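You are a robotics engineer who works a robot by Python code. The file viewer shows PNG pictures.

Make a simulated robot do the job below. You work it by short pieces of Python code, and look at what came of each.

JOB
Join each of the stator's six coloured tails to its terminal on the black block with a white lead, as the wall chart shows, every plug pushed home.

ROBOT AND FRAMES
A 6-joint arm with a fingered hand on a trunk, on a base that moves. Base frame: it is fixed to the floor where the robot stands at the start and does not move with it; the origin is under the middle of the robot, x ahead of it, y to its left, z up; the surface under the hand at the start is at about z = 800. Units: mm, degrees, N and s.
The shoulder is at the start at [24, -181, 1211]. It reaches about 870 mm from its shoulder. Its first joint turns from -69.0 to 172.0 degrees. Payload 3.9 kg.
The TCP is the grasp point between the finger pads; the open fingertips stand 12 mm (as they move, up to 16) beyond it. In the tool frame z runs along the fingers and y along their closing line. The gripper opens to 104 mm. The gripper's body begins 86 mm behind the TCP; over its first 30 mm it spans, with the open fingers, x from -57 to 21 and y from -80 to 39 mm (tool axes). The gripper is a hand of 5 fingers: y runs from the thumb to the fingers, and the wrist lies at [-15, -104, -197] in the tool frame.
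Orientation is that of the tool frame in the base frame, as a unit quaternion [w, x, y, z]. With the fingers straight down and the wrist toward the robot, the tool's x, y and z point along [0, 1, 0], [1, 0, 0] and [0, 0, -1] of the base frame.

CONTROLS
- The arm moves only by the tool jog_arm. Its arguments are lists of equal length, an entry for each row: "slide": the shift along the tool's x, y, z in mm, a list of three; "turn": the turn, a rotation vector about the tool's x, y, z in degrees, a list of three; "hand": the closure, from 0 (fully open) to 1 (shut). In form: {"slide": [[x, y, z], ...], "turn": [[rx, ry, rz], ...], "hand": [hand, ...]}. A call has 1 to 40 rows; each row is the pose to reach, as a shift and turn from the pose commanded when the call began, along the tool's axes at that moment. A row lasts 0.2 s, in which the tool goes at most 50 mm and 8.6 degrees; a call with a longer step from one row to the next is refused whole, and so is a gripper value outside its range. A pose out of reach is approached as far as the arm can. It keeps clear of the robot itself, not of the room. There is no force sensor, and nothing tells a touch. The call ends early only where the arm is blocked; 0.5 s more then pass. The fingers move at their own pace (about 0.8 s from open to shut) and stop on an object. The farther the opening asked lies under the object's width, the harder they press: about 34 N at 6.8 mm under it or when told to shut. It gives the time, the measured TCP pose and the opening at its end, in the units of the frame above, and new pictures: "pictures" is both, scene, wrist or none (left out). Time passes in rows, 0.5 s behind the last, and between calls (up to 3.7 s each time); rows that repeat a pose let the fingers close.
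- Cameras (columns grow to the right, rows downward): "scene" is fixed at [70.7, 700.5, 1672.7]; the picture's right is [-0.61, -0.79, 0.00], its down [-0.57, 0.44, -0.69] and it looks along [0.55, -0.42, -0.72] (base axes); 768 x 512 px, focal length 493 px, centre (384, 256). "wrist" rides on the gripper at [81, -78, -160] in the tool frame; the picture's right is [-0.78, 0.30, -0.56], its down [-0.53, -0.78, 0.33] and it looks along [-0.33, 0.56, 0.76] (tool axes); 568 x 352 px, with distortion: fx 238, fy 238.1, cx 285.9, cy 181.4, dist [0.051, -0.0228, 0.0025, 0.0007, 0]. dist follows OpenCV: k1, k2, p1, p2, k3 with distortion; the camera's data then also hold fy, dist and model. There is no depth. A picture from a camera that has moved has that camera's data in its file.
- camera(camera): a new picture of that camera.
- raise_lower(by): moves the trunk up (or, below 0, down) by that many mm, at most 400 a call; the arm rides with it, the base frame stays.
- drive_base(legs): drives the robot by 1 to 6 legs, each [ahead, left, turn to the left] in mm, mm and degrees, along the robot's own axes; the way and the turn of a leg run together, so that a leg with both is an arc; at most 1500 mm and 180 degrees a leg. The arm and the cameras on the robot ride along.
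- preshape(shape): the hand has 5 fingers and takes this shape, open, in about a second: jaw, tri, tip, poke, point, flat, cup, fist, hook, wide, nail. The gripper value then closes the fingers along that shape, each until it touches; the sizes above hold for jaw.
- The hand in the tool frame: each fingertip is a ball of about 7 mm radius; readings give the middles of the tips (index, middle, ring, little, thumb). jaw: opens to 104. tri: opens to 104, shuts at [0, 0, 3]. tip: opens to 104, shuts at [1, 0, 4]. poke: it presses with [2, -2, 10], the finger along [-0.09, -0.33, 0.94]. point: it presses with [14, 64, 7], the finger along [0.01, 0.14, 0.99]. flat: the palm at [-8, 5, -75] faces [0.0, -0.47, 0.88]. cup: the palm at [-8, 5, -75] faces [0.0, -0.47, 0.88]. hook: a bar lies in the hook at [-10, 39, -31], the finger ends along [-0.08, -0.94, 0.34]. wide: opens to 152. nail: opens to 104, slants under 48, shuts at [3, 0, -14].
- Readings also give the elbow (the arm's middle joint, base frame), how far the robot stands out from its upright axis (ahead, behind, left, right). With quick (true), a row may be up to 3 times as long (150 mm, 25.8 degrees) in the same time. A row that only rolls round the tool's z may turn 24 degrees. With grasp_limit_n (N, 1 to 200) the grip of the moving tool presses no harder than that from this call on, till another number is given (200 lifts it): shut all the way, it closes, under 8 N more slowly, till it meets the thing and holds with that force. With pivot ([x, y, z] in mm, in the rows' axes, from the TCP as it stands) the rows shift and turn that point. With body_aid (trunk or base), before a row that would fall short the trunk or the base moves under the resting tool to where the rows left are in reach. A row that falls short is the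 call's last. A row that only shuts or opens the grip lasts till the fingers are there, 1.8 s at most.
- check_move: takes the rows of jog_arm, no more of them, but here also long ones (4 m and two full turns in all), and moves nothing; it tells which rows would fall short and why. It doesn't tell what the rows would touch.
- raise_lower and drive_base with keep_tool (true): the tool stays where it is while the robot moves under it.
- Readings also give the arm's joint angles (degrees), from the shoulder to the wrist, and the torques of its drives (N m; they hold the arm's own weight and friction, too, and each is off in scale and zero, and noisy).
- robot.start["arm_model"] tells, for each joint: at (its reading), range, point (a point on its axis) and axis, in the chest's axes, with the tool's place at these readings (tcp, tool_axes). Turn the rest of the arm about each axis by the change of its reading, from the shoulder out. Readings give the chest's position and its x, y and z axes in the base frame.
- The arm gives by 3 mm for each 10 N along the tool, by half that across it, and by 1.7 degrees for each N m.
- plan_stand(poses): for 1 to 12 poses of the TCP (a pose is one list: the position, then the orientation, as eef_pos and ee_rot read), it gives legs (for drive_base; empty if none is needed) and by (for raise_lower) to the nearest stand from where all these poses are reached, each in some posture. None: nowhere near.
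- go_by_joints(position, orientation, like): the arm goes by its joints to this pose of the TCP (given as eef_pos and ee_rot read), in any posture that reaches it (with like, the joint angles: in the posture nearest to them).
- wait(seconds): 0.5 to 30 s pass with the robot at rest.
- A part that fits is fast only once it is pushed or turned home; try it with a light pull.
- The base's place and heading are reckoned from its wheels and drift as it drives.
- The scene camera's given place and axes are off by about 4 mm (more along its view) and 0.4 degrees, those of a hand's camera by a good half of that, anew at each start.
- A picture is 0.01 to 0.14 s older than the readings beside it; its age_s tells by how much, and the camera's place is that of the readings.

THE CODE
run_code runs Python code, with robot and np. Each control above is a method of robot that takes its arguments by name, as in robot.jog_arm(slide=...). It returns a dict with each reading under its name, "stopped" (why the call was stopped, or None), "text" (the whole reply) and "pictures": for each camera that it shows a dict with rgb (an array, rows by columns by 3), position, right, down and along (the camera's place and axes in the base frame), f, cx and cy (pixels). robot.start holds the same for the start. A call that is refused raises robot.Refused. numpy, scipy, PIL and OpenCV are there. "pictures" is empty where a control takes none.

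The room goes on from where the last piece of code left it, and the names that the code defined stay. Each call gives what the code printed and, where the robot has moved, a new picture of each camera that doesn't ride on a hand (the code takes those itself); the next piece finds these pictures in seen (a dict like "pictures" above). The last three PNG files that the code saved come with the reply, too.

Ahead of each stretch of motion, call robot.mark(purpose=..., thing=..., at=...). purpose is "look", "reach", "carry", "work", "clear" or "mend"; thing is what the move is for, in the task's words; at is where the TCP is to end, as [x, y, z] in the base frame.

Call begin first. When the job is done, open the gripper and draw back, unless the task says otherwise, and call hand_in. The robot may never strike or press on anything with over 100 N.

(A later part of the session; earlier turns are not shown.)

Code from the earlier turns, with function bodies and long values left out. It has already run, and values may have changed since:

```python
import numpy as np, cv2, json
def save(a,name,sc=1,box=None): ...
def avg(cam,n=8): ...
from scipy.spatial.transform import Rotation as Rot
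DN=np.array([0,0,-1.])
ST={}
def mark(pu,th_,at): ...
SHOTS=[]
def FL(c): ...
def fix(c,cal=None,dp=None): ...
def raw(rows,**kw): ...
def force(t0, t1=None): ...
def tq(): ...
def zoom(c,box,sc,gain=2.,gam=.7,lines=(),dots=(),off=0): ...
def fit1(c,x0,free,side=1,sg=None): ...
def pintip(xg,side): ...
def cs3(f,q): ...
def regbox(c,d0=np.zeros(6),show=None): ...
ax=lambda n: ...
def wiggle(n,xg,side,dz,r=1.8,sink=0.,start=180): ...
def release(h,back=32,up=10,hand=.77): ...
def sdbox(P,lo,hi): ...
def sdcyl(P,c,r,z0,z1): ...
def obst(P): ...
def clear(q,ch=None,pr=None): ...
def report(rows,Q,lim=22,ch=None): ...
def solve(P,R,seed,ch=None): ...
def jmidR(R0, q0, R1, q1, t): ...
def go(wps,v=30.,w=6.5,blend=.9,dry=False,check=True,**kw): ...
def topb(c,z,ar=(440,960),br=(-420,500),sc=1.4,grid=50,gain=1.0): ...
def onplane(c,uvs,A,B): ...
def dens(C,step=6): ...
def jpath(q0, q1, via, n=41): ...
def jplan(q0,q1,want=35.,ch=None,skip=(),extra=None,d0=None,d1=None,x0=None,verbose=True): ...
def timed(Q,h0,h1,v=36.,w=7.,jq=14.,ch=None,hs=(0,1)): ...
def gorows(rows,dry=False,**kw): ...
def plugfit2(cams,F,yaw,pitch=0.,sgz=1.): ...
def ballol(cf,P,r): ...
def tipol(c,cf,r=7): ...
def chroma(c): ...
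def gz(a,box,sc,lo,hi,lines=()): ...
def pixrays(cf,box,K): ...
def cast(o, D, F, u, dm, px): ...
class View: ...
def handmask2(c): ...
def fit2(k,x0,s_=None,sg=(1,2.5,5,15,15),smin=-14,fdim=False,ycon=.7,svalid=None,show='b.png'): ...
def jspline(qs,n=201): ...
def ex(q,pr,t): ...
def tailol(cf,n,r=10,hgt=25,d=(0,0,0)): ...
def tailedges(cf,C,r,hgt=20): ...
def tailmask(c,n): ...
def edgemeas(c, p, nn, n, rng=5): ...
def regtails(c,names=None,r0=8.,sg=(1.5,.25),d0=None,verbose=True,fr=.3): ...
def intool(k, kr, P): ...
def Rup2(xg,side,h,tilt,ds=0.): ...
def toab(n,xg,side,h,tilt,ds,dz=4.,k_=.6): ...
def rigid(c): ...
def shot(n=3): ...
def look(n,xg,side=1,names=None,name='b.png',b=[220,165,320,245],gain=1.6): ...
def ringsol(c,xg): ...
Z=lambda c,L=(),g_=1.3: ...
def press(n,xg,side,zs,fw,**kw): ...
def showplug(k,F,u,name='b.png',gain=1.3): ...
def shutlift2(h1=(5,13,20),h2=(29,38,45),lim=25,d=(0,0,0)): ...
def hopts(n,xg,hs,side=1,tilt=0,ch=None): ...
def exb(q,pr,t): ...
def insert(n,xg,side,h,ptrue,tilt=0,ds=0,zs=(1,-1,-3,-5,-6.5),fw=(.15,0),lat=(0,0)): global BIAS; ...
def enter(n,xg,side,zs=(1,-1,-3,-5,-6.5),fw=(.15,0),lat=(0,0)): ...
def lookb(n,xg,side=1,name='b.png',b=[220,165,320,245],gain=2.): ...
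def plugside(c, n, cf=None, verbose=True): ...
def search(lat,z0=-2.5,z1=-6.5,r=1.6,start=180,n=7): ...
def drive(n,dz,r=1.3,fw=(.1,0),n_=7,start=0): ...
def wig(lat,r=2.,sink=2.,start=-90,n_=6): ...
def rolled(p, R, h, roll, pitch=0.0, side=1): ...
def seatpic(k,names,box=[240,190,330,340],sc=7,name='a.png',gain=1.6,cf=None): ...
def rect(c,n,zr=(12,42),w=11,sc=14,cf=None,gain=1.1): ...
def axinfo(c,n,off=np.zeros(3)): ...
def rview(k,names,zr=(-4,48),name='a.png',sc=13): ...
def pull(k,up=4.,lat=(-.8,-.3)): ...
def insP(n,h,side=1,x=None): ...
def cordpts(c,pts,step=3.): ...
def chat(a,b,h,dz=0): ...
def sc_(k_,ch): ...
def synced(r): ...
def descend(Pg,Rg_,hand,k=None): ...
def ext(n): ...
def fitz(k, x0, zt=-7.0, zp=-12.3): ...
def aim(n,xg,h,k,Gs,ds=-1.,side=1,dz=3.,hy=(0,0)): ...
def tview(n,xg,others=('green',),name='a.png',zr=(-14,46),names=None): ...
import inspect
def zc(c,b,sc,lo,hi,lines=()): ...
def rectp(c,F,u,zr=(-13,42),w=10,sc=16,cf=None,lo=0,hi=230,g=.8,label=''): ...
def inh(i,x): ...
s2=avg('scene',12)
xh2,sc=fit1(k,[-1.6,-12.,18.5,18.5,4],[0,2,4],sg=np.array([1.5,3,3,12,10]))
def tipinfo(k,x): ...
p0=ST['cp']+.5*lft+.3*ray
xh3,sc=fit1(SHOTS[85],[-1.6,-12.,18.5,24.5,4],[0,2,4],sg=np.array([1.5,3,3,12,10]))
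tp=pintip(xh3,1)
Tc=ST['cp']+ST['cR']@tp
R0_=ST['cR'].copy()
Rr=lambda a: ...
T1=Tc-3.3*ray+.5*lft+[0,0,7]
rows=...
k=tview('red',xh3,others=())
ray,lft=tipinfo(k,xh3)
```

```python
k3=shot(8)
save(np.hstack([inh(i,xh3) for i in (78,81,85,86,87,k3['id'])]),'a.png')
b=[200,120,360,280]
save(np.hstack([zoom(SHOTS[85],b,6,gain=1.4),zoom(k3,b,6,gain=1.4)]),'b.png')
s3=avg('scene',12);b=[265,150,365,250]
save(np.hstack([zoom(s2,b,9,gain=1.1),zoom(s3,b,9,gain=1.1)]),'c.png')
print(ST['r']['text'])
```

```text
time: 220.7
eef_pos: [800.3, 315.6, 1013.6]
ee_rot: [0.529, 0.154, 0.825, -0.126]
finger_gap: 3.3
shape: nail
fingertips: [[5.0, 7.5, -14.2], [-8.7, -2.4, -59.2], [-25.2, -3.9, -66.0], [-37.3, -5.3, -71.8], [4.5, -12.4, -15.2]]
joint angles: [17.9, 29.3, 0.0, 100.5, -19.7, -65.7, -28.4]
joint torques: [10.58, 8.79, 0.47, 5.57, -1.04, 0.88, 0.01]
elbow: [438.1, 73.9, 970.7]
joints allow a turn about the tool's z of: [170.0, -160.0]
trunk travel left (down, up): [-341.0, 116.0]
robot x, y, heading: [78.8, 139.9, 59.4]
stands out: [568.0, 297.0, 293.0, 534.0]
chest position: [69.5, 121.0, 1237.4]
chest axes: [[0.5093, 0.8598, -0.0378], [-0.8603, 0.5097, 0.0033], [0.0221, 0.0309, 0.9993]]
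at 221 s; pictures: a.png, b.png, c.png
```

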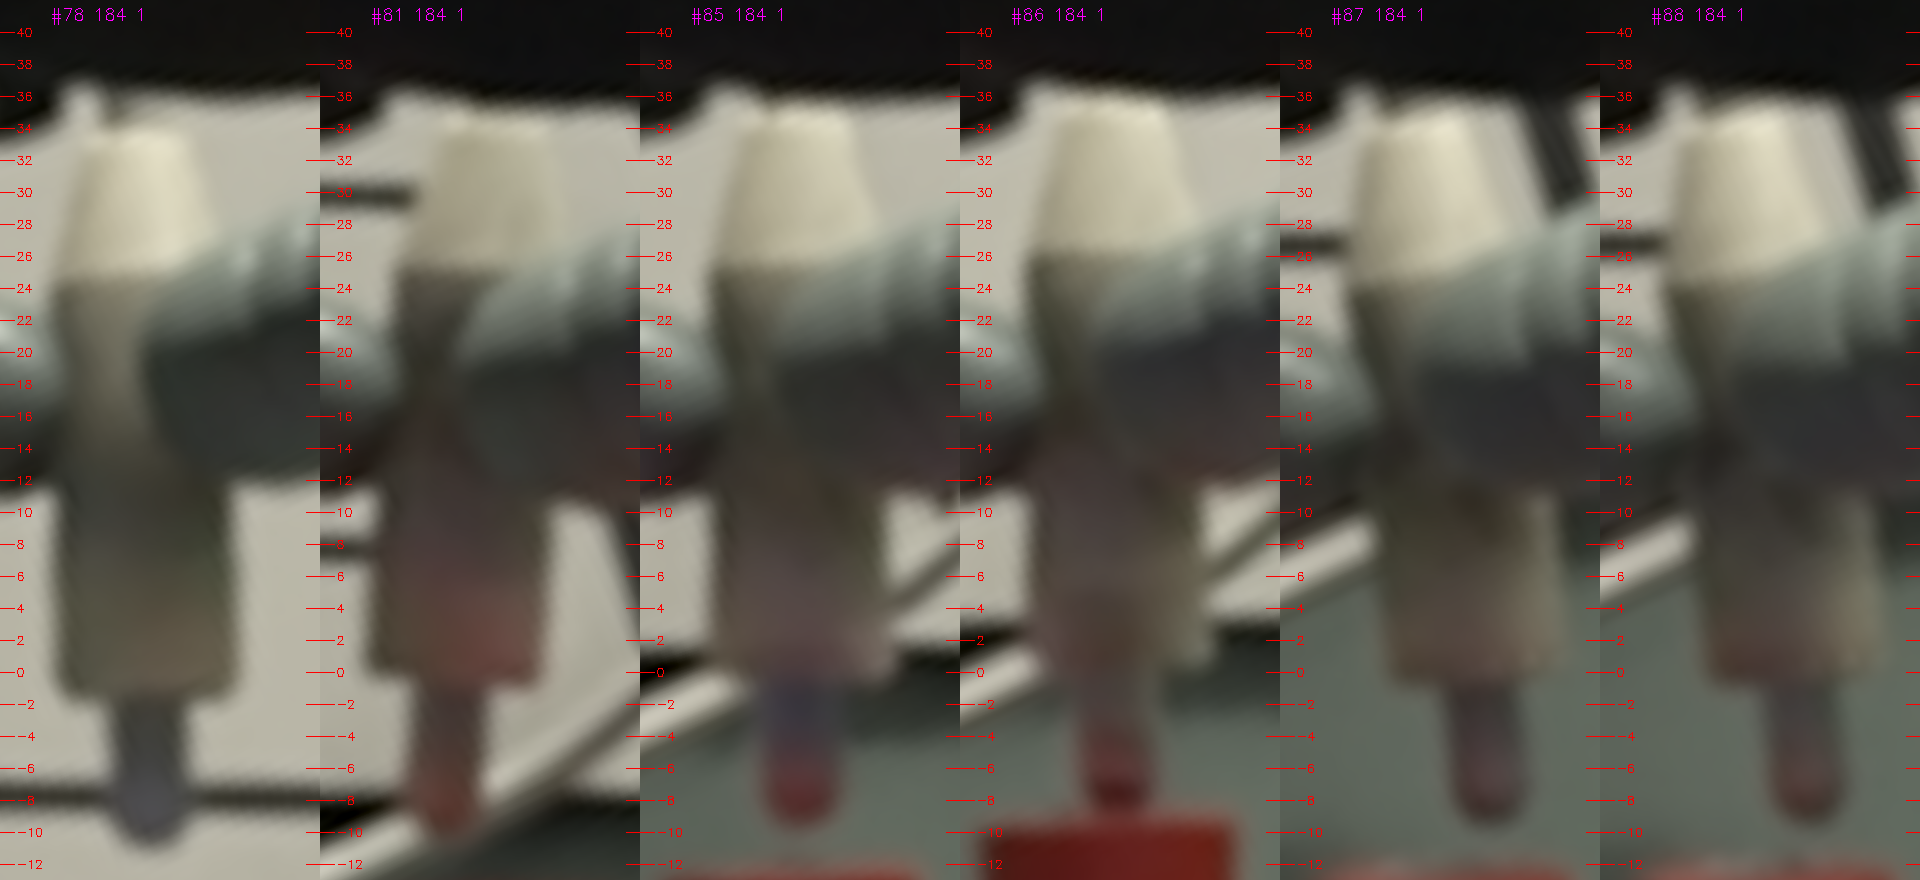

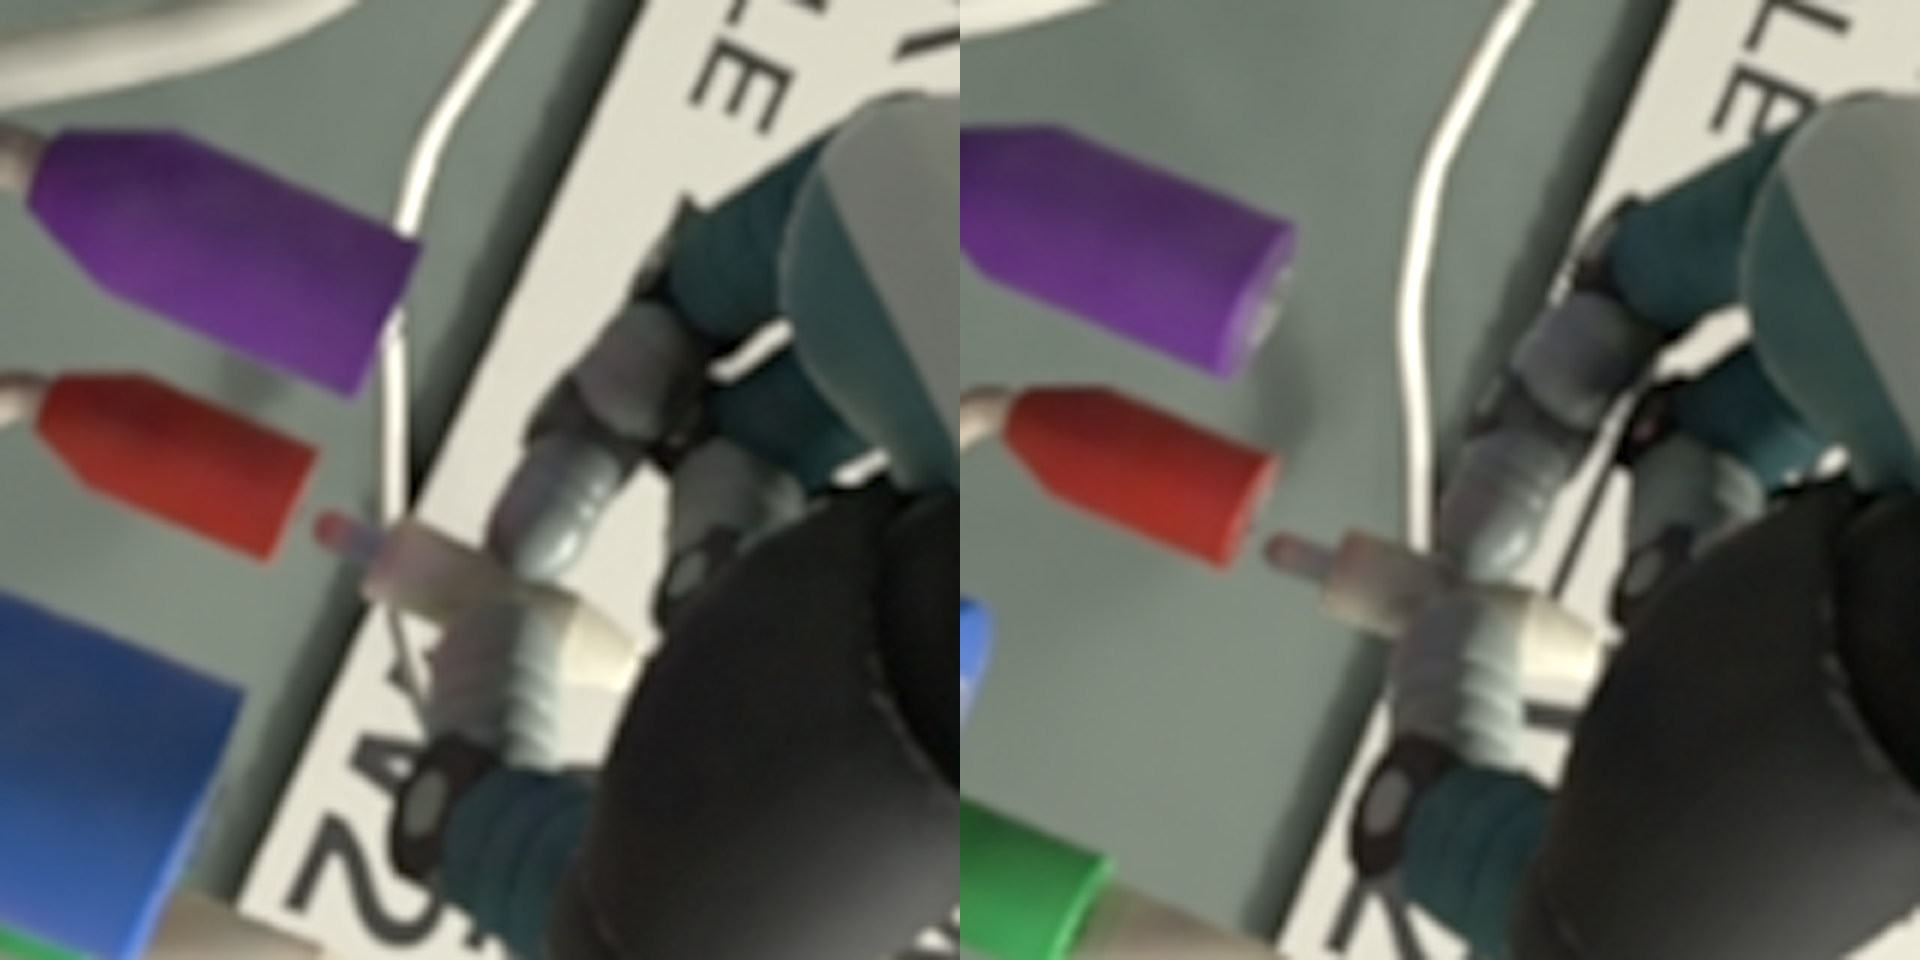

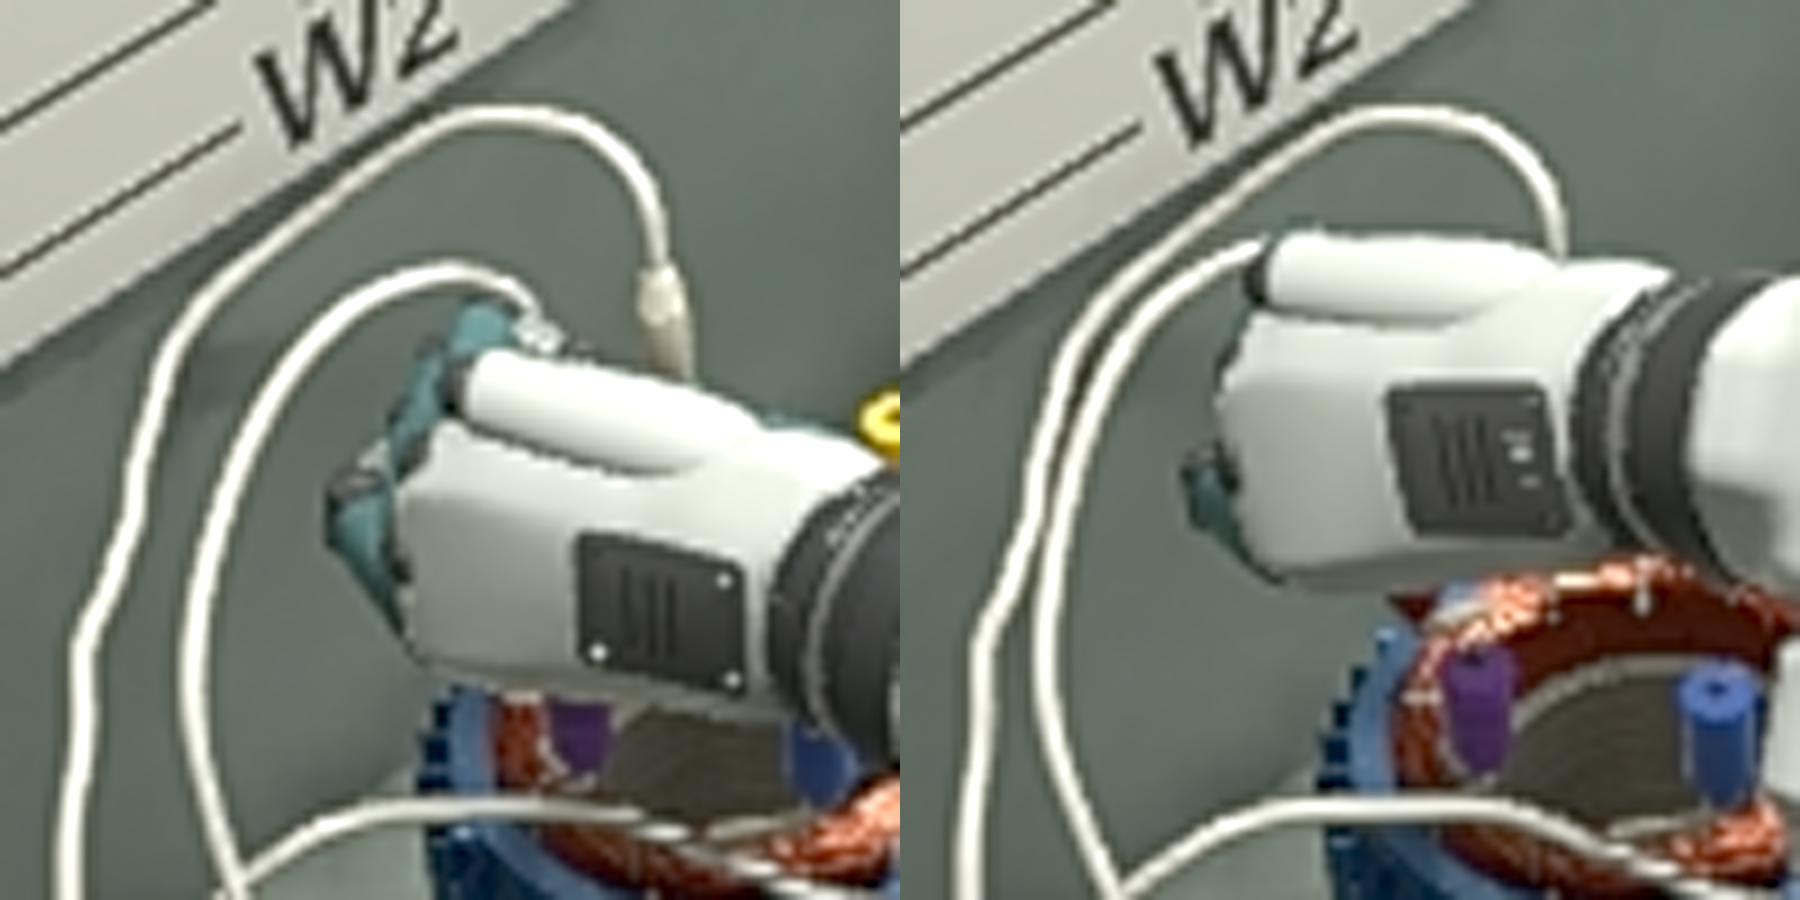

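```python
k4=shot(16)
for kk in (SHOTS[87],k4):
  for x0 in ([-2,-10,18,12,-4],[-2,-10,18,28,2]):
    y=fit2(kk,x0,sg=(1.5,2.5,5,30,15),show='b.png')
y=fit2(SHOTS[85],[-2,-11,18,20,2],sg=(1.5,2.5,5,30,15),show=None)
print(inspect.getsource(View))
```

```text
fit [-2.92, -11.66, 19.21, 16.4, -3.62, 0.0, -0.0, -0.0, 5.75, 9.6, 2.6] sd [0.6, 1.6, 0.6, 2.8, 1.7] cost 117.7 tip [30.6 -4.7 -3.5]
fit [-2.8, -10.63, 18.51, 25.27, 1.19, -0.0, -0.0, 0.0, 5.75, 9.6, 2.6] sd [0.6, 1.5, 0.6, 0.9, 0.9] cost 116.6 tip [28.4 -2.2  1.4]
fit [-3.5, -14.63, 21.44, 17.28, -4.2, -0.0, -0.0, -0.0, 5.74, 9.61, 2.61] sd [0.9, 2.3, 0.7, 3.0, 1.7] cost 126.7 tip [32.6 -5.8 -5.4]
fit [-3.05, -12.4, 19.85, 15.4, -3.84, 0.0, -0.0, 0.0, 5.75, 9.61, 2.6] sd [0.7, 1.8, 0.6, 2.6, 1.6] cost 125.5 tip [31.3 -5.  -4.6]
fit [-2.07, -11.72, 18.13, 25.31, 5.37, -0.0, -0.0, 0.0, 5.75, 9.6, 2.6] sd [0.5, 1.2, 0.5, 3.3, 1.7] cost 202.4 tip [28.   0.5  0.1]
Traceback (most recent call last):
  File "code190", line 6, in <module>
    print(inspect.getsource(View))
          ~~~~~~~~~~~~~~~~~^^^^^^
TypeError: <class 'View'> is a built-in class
at 221 s; pictures: b.png
```

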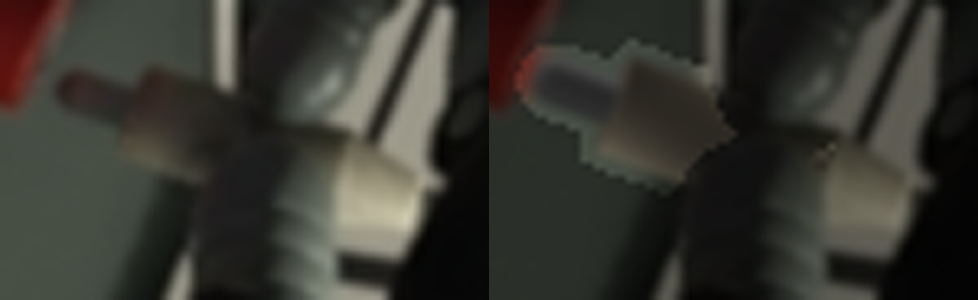

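```python
b=np.array([255,175,315,245])
def zg(c,b,sc,hi=200,g=.6):
    I=(np.clip(FL(c).astype(float)/hi,0,1)**g*255)[b[1]:b[3],b[0]:b[2]].astype(np.float32);im=np.clip(cv2.resize(I,None,fx=sc,fy=sc,interpolation=cv2.INTER_CUBIC),0,255).astype(np.uint8).copy()
    for x in range(0,im.shape[1],sc*10):
        for y in range(0,im.shape[0],sc*10):cv2.drawMarker(im,(x,y),(255,0,0),cv2.MARKER_CROSS,8)
    cv2.putText(im,'#%d'%c['id'],(10,25),0,.7,(255,255,0));return im
save(np.vstack([np.hstack([zg(SHOTS[i],b,10) for i in (77,78,81)]),np.hstack([zg(SHOTS[i],b,10) for i in (85,86,89)])]),'a.png')
```

```text
at 221 s; pictures: a.png
```

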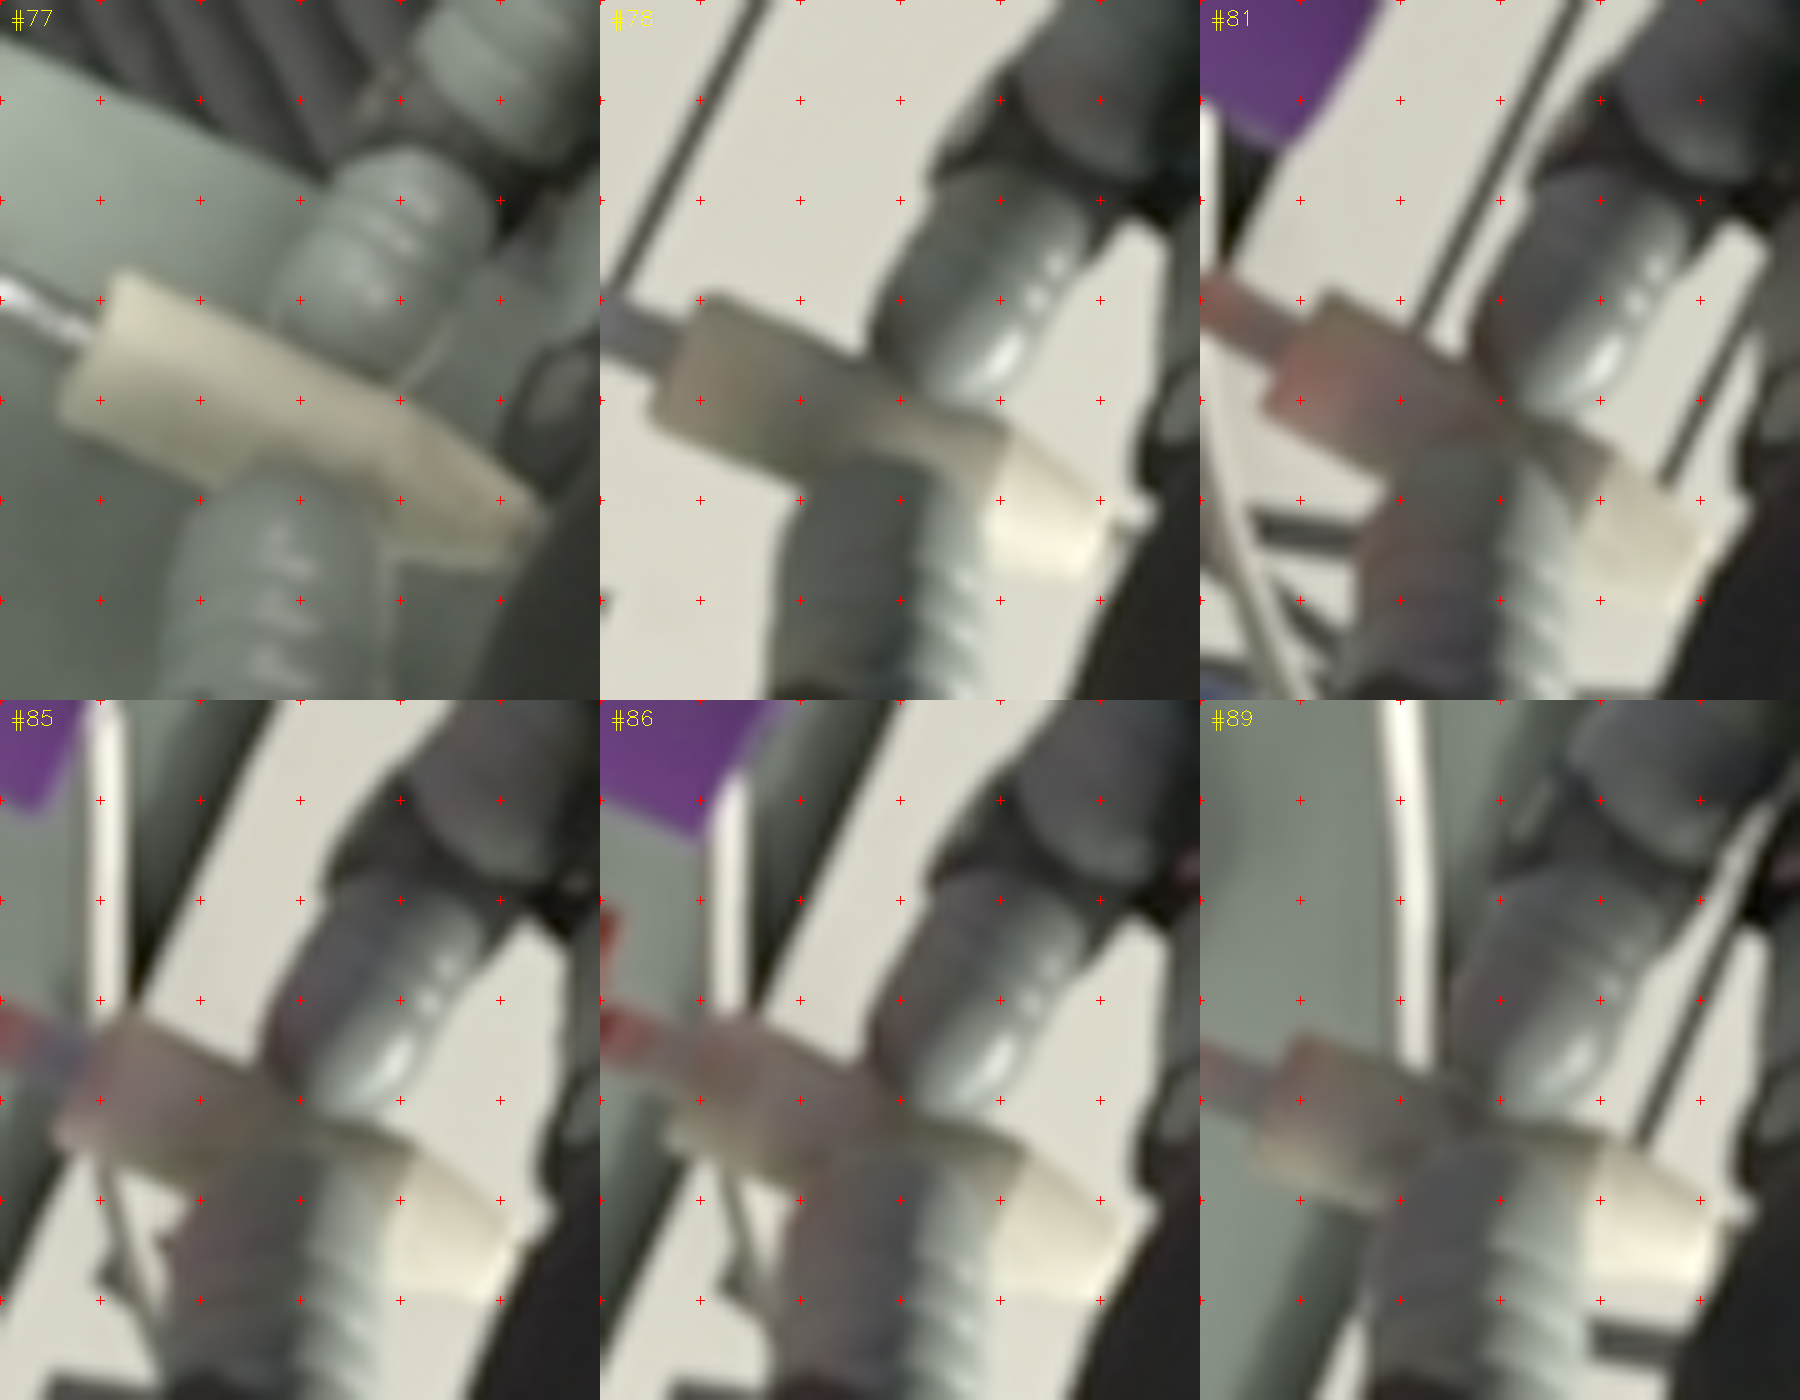

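```python
mark('work','white lead: push its plug into the red tail',ST['cp']+[0,0,-15])
p0=ST['cp'].copy();dl=3.5*lft-.6*ray
raw([(p0+dl*.5,None,1.),(p0+dl+[0,0,-1],None,1.),(p0+dl+[0,0,-2.8],None,1.),(p0+dl+[0,0,-4.4],None,1.),(p0+dl+[0,0,-5.5],None,1.)]);print(force(ST['t0']))
xh4=np.array([-2.8,-9.8,18.3,22,0.]);xh4,sc=fit1(k4,xh4,[0,2,4],sg=np.array([1.5,3,3,12,10]));print(xh4,pintip(xh4,1))
k=tview('red',xh4,others=());ray,lft=tipinfo(k,xh4);print('cam z',fix(k)['position'][2])
save(np.hstack([rect(c,'red',zr=(-8,16),w=12,sc=28,cf=c['kr'],gain=1.6) for c in (SHOTS[87],k)]),'b.png')
```

```text
t 222.7 stopped None pos [798.8, 318.9, 1009.2] AB [ 850.3  129.6 1009.2] gap 2.6 tips [4.4, 7.3, -13.6] [4.3, -11.0, -15.0] 
  q [18.1, 28.4, 0.0, 99.5, -20.5, -64.8, -28.3] tq [7.72, 7.87, 0.36, 4.52, -0.55, 0.36, 0.14] chest [68.3, 120.4, 1236.8]
  miss [-2.6  1.3  2.2] [ 0.  -0.1 -0.2]
[1.4 0.7 3.2]
[-1.9 -9.8 17.4 22.  -3. ] [28.  -3.3  0.3]
pin-sock [-1.3  0.3  0.2] seen [840.7 132.2 983.3]
# 90 axis at x=3 [ 3.  -3.9 -9.5] tips [4.4, 7.3, -13.6] [4.3, -11.0, -15.0] pinch h 26.9 rigid-cmd [-1.5  1.7  2. ]
tip-sock ray,left,z [-1.4 -0.   0.2]
cam z 1004.8371594508419
at 223 s; pictures: scene, a.png, b.png
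```

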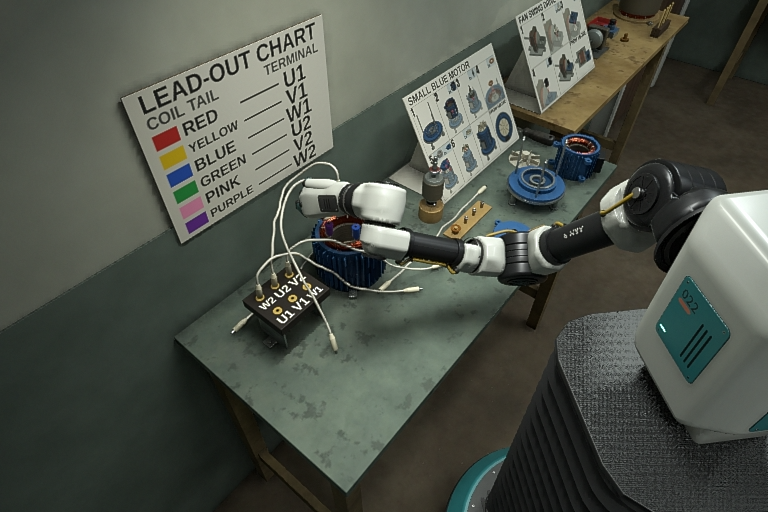

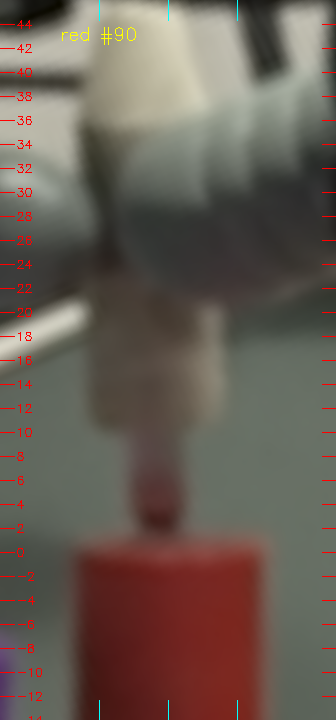

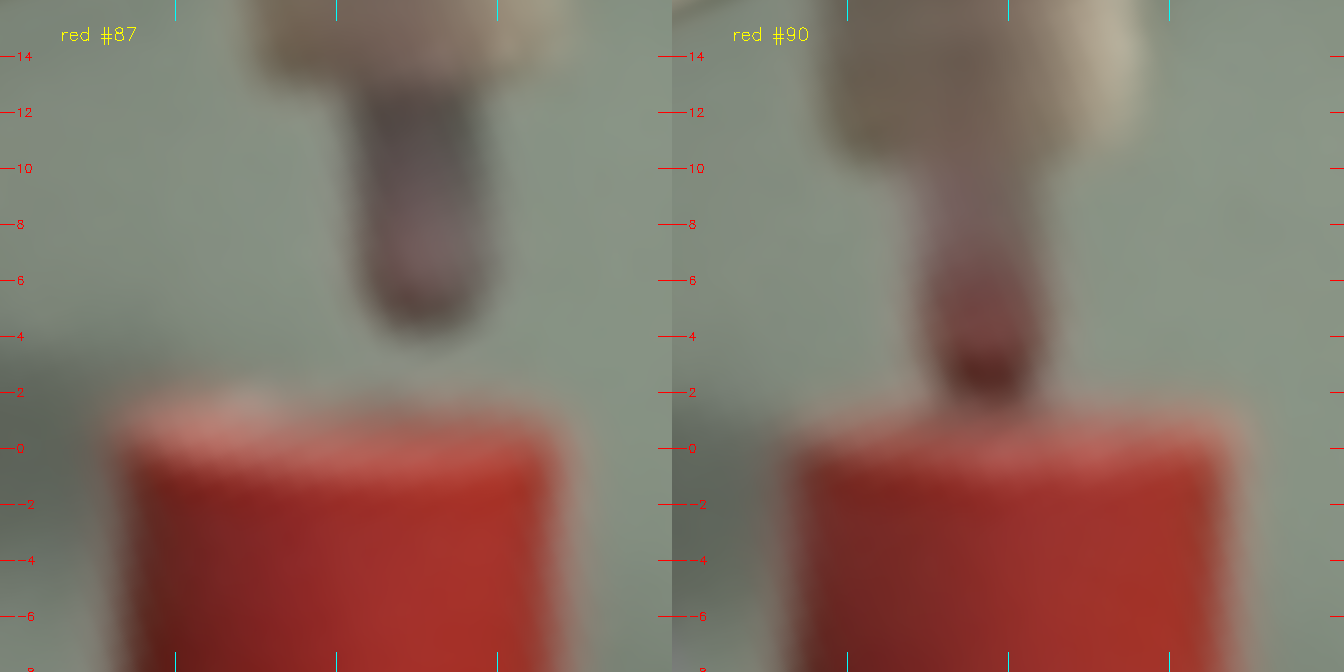

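```python
k5=shot(16);xr=regtails(k5,verbose=True,sg=(3,.25));k5['kr']=fix(k5,dp=xr[:6])
save(np.hstack([inh(i,xh4) for i in (86,89,90,k5['id'])]),'a.png')
b=np.array([228,165,298,235])
save(np.hstack([zg(SHOTS[i],b,13,hi=160,g=.8) for i in (89,k5['id'])]),'b.png')
```

```text
cam shift [ 0.3 -1.6  1.6] rot [0.25, -0.07, 0.11] r 7.91
   red [(12, 0.2), (12, 0.1), (9, -0.0)]
   green [(12, 0.1), (12, 0.0), (11, -0.1)]
   yellow [(11, 0.0), (1, -1.6)]
   pink []
   blue [(12, -0.3), (12, -0.1), (11, -0.5)]
   purple [(12, 0.1), (12, 0.2), (11, 0.8)]
at 223 s; pictures: a.png, b.png
```

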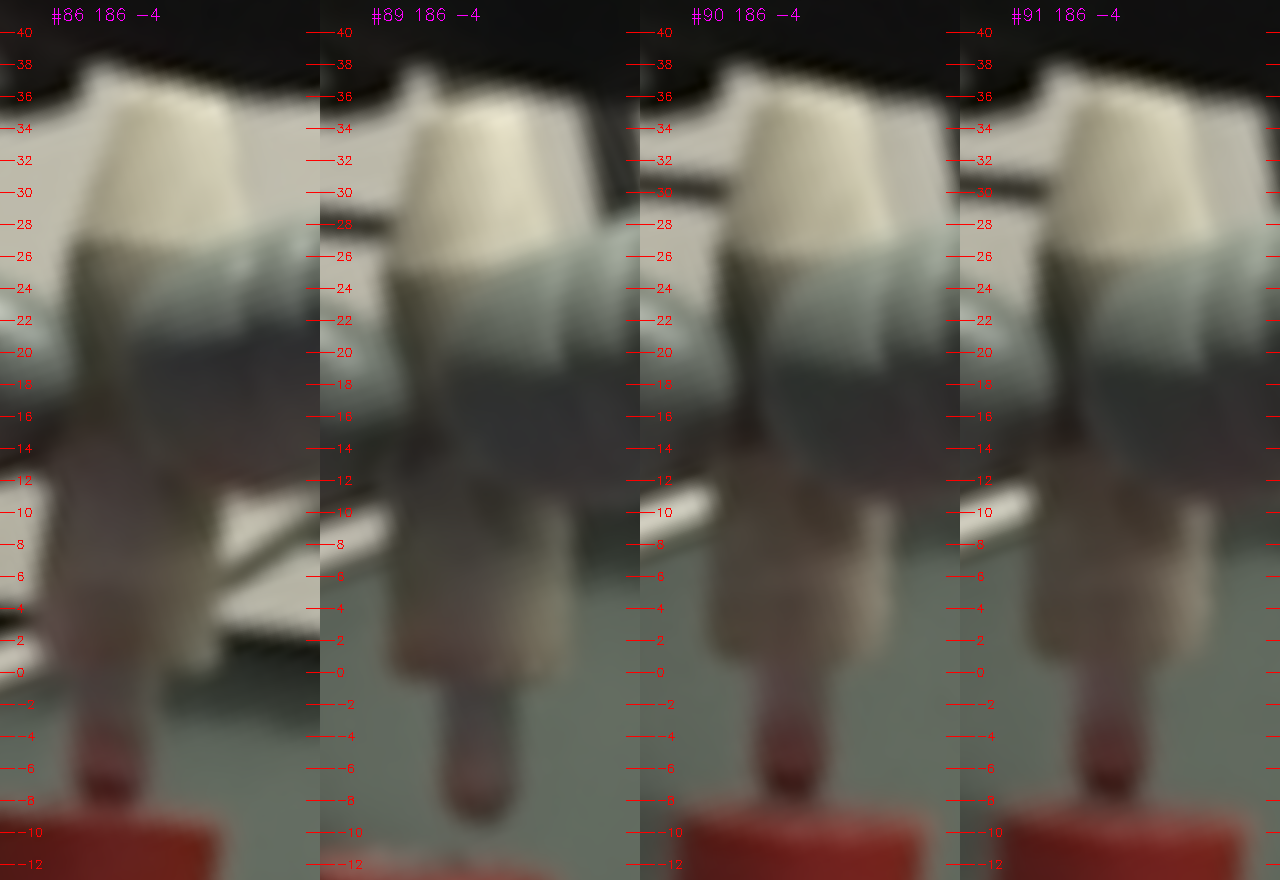

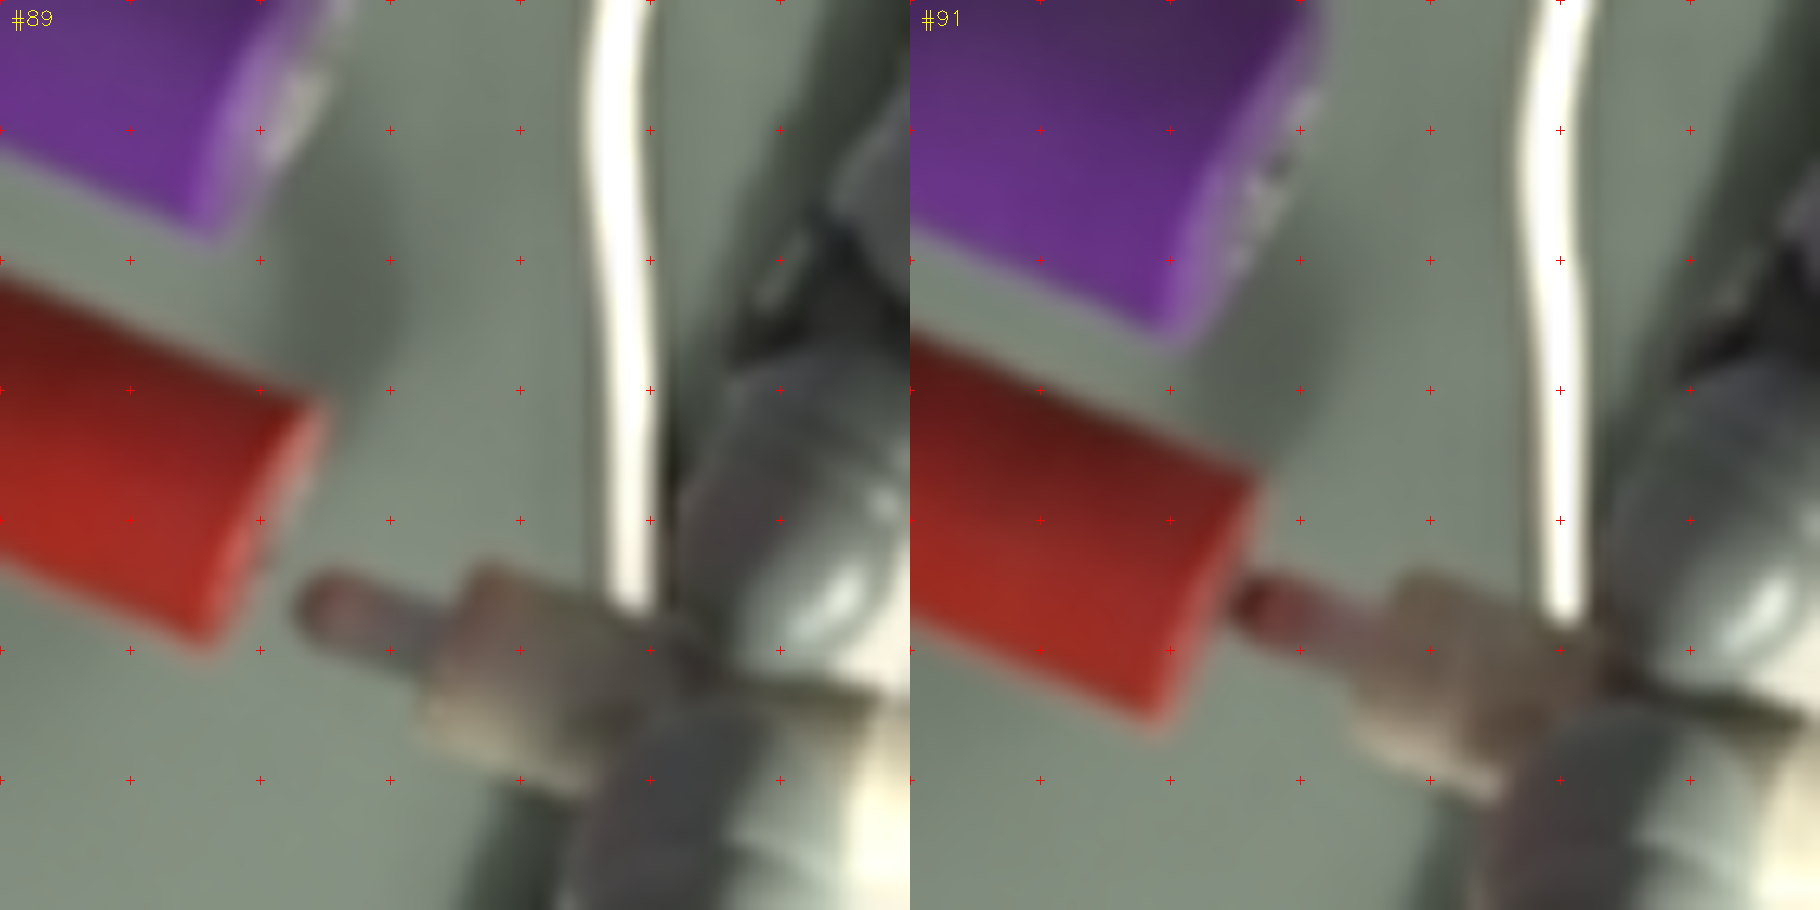

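```python
p0=ST['cp'].copy();dl=-7.2*ray-.8*lft
mark('mend','white lead: bring the pin from the rim over the hole of the red tail',p0+dl)
raw([(p0+[0,0,2.5],None,1.),(p0+dl*.3+[0,0,4],None,1.),(p0+dl*.8+[0,0,4],None,1.),(p0+dl+[0,0,3],None,1.)]);print(force(ST['t0']))
k=tview('red',xh4,others=());ray,lft=tipinfo(k,xh4);print('cam z',fix(k)['position'][2])
save(np.hstack([rect(c,'red',zr=(-8,16),w=12,sc=28,cf=c['kr'],gain=1.6) for c in (k5,k)]),'b.png')
save(np.hstack([inh(i,xh4) for i in (89,91,k['id'])]),'c.png')
```

```text
t 224.1 stopped None pos [792.9, 319.3, 1011.2] AB [ 844.6  131.3 1011.2] gap 0.0 tips [5.1, 3.3, -14.9] [2.5, -7.0, -16.3] 
  q [17.6, 27.9, 0.0, 101.2, -20.9, -66.1, -28.6] tq [10.51, 9.24, 0.99, 6.06, -1.01, 0.9, 0.06] chest [70.1, 121.8, 1238.2]
  miss [-1.3  2.6  1.2] [-0.  -0.  -0.1]
[ 0.8 -0.2 -0.4]
pin-sock [-8.6  1.7  1.5] seen [841.4 132.8 983.9]
# 92 axis at x=3 [ 3.  -0.7 -2.2] tips [5.1, 3.3, -14.9] [2.5, -7.0, -16.3] pinch h 25.2 rigid-cmd [-0.9  3.   1. ]
tip-sock ray,left,z [-8.7 -0.2  1.5]
cam z 1006.9974510116627
at 224 s; pictures: scene, a.png, b.png, c.png
```

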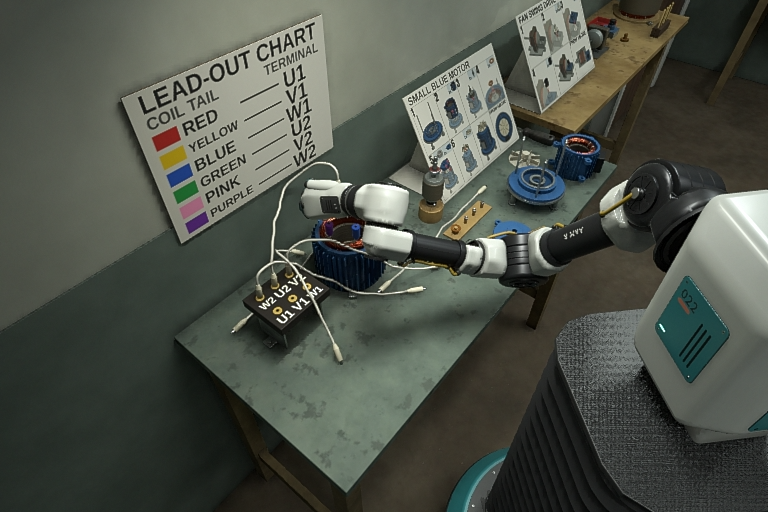

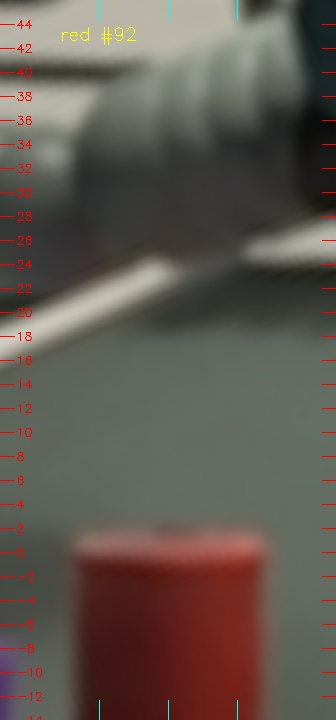

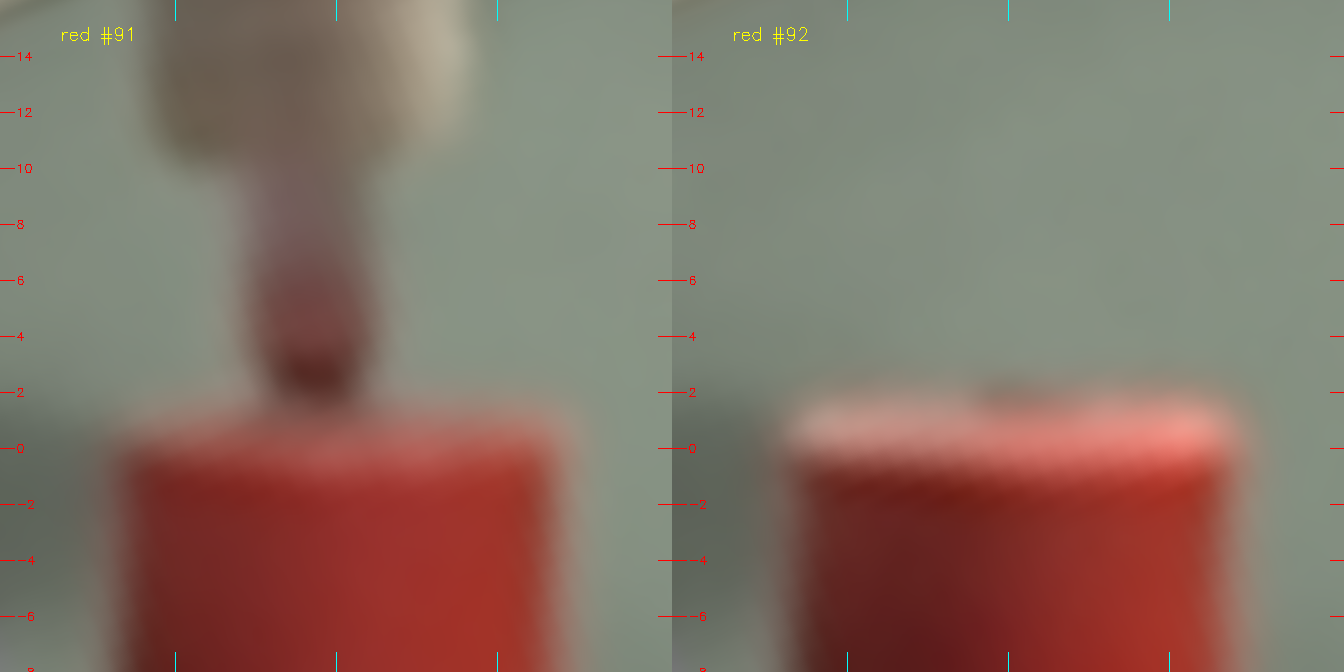

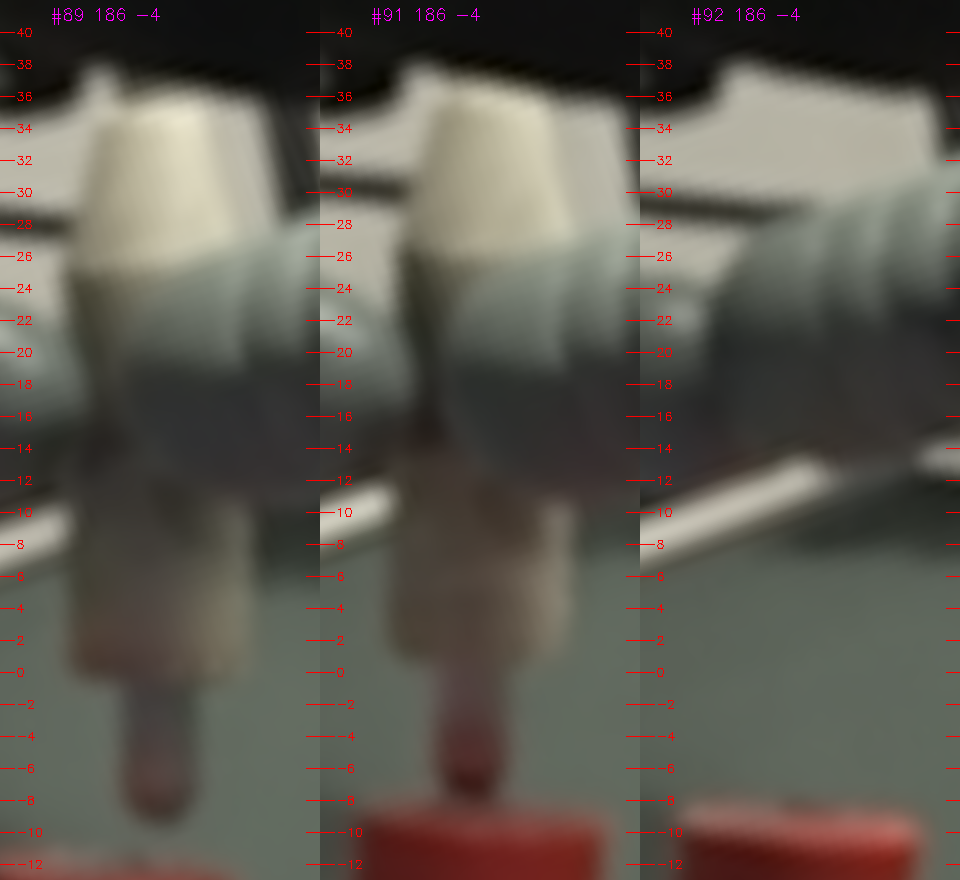

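```python
s4=avg('scene',16)
save(zoom(s4,[215,180,445,380],7,gain=1.15),'a.png')
save(topb(fix(s4),808,ar=(540,960),br=(-100,500),sc=2.6),'b.png')
save(zoom(k,[0,0,568,352],3,gain=1.2),'c.png')
```

```text
at 225 s; pictures: a.png, b.png, c.png
```

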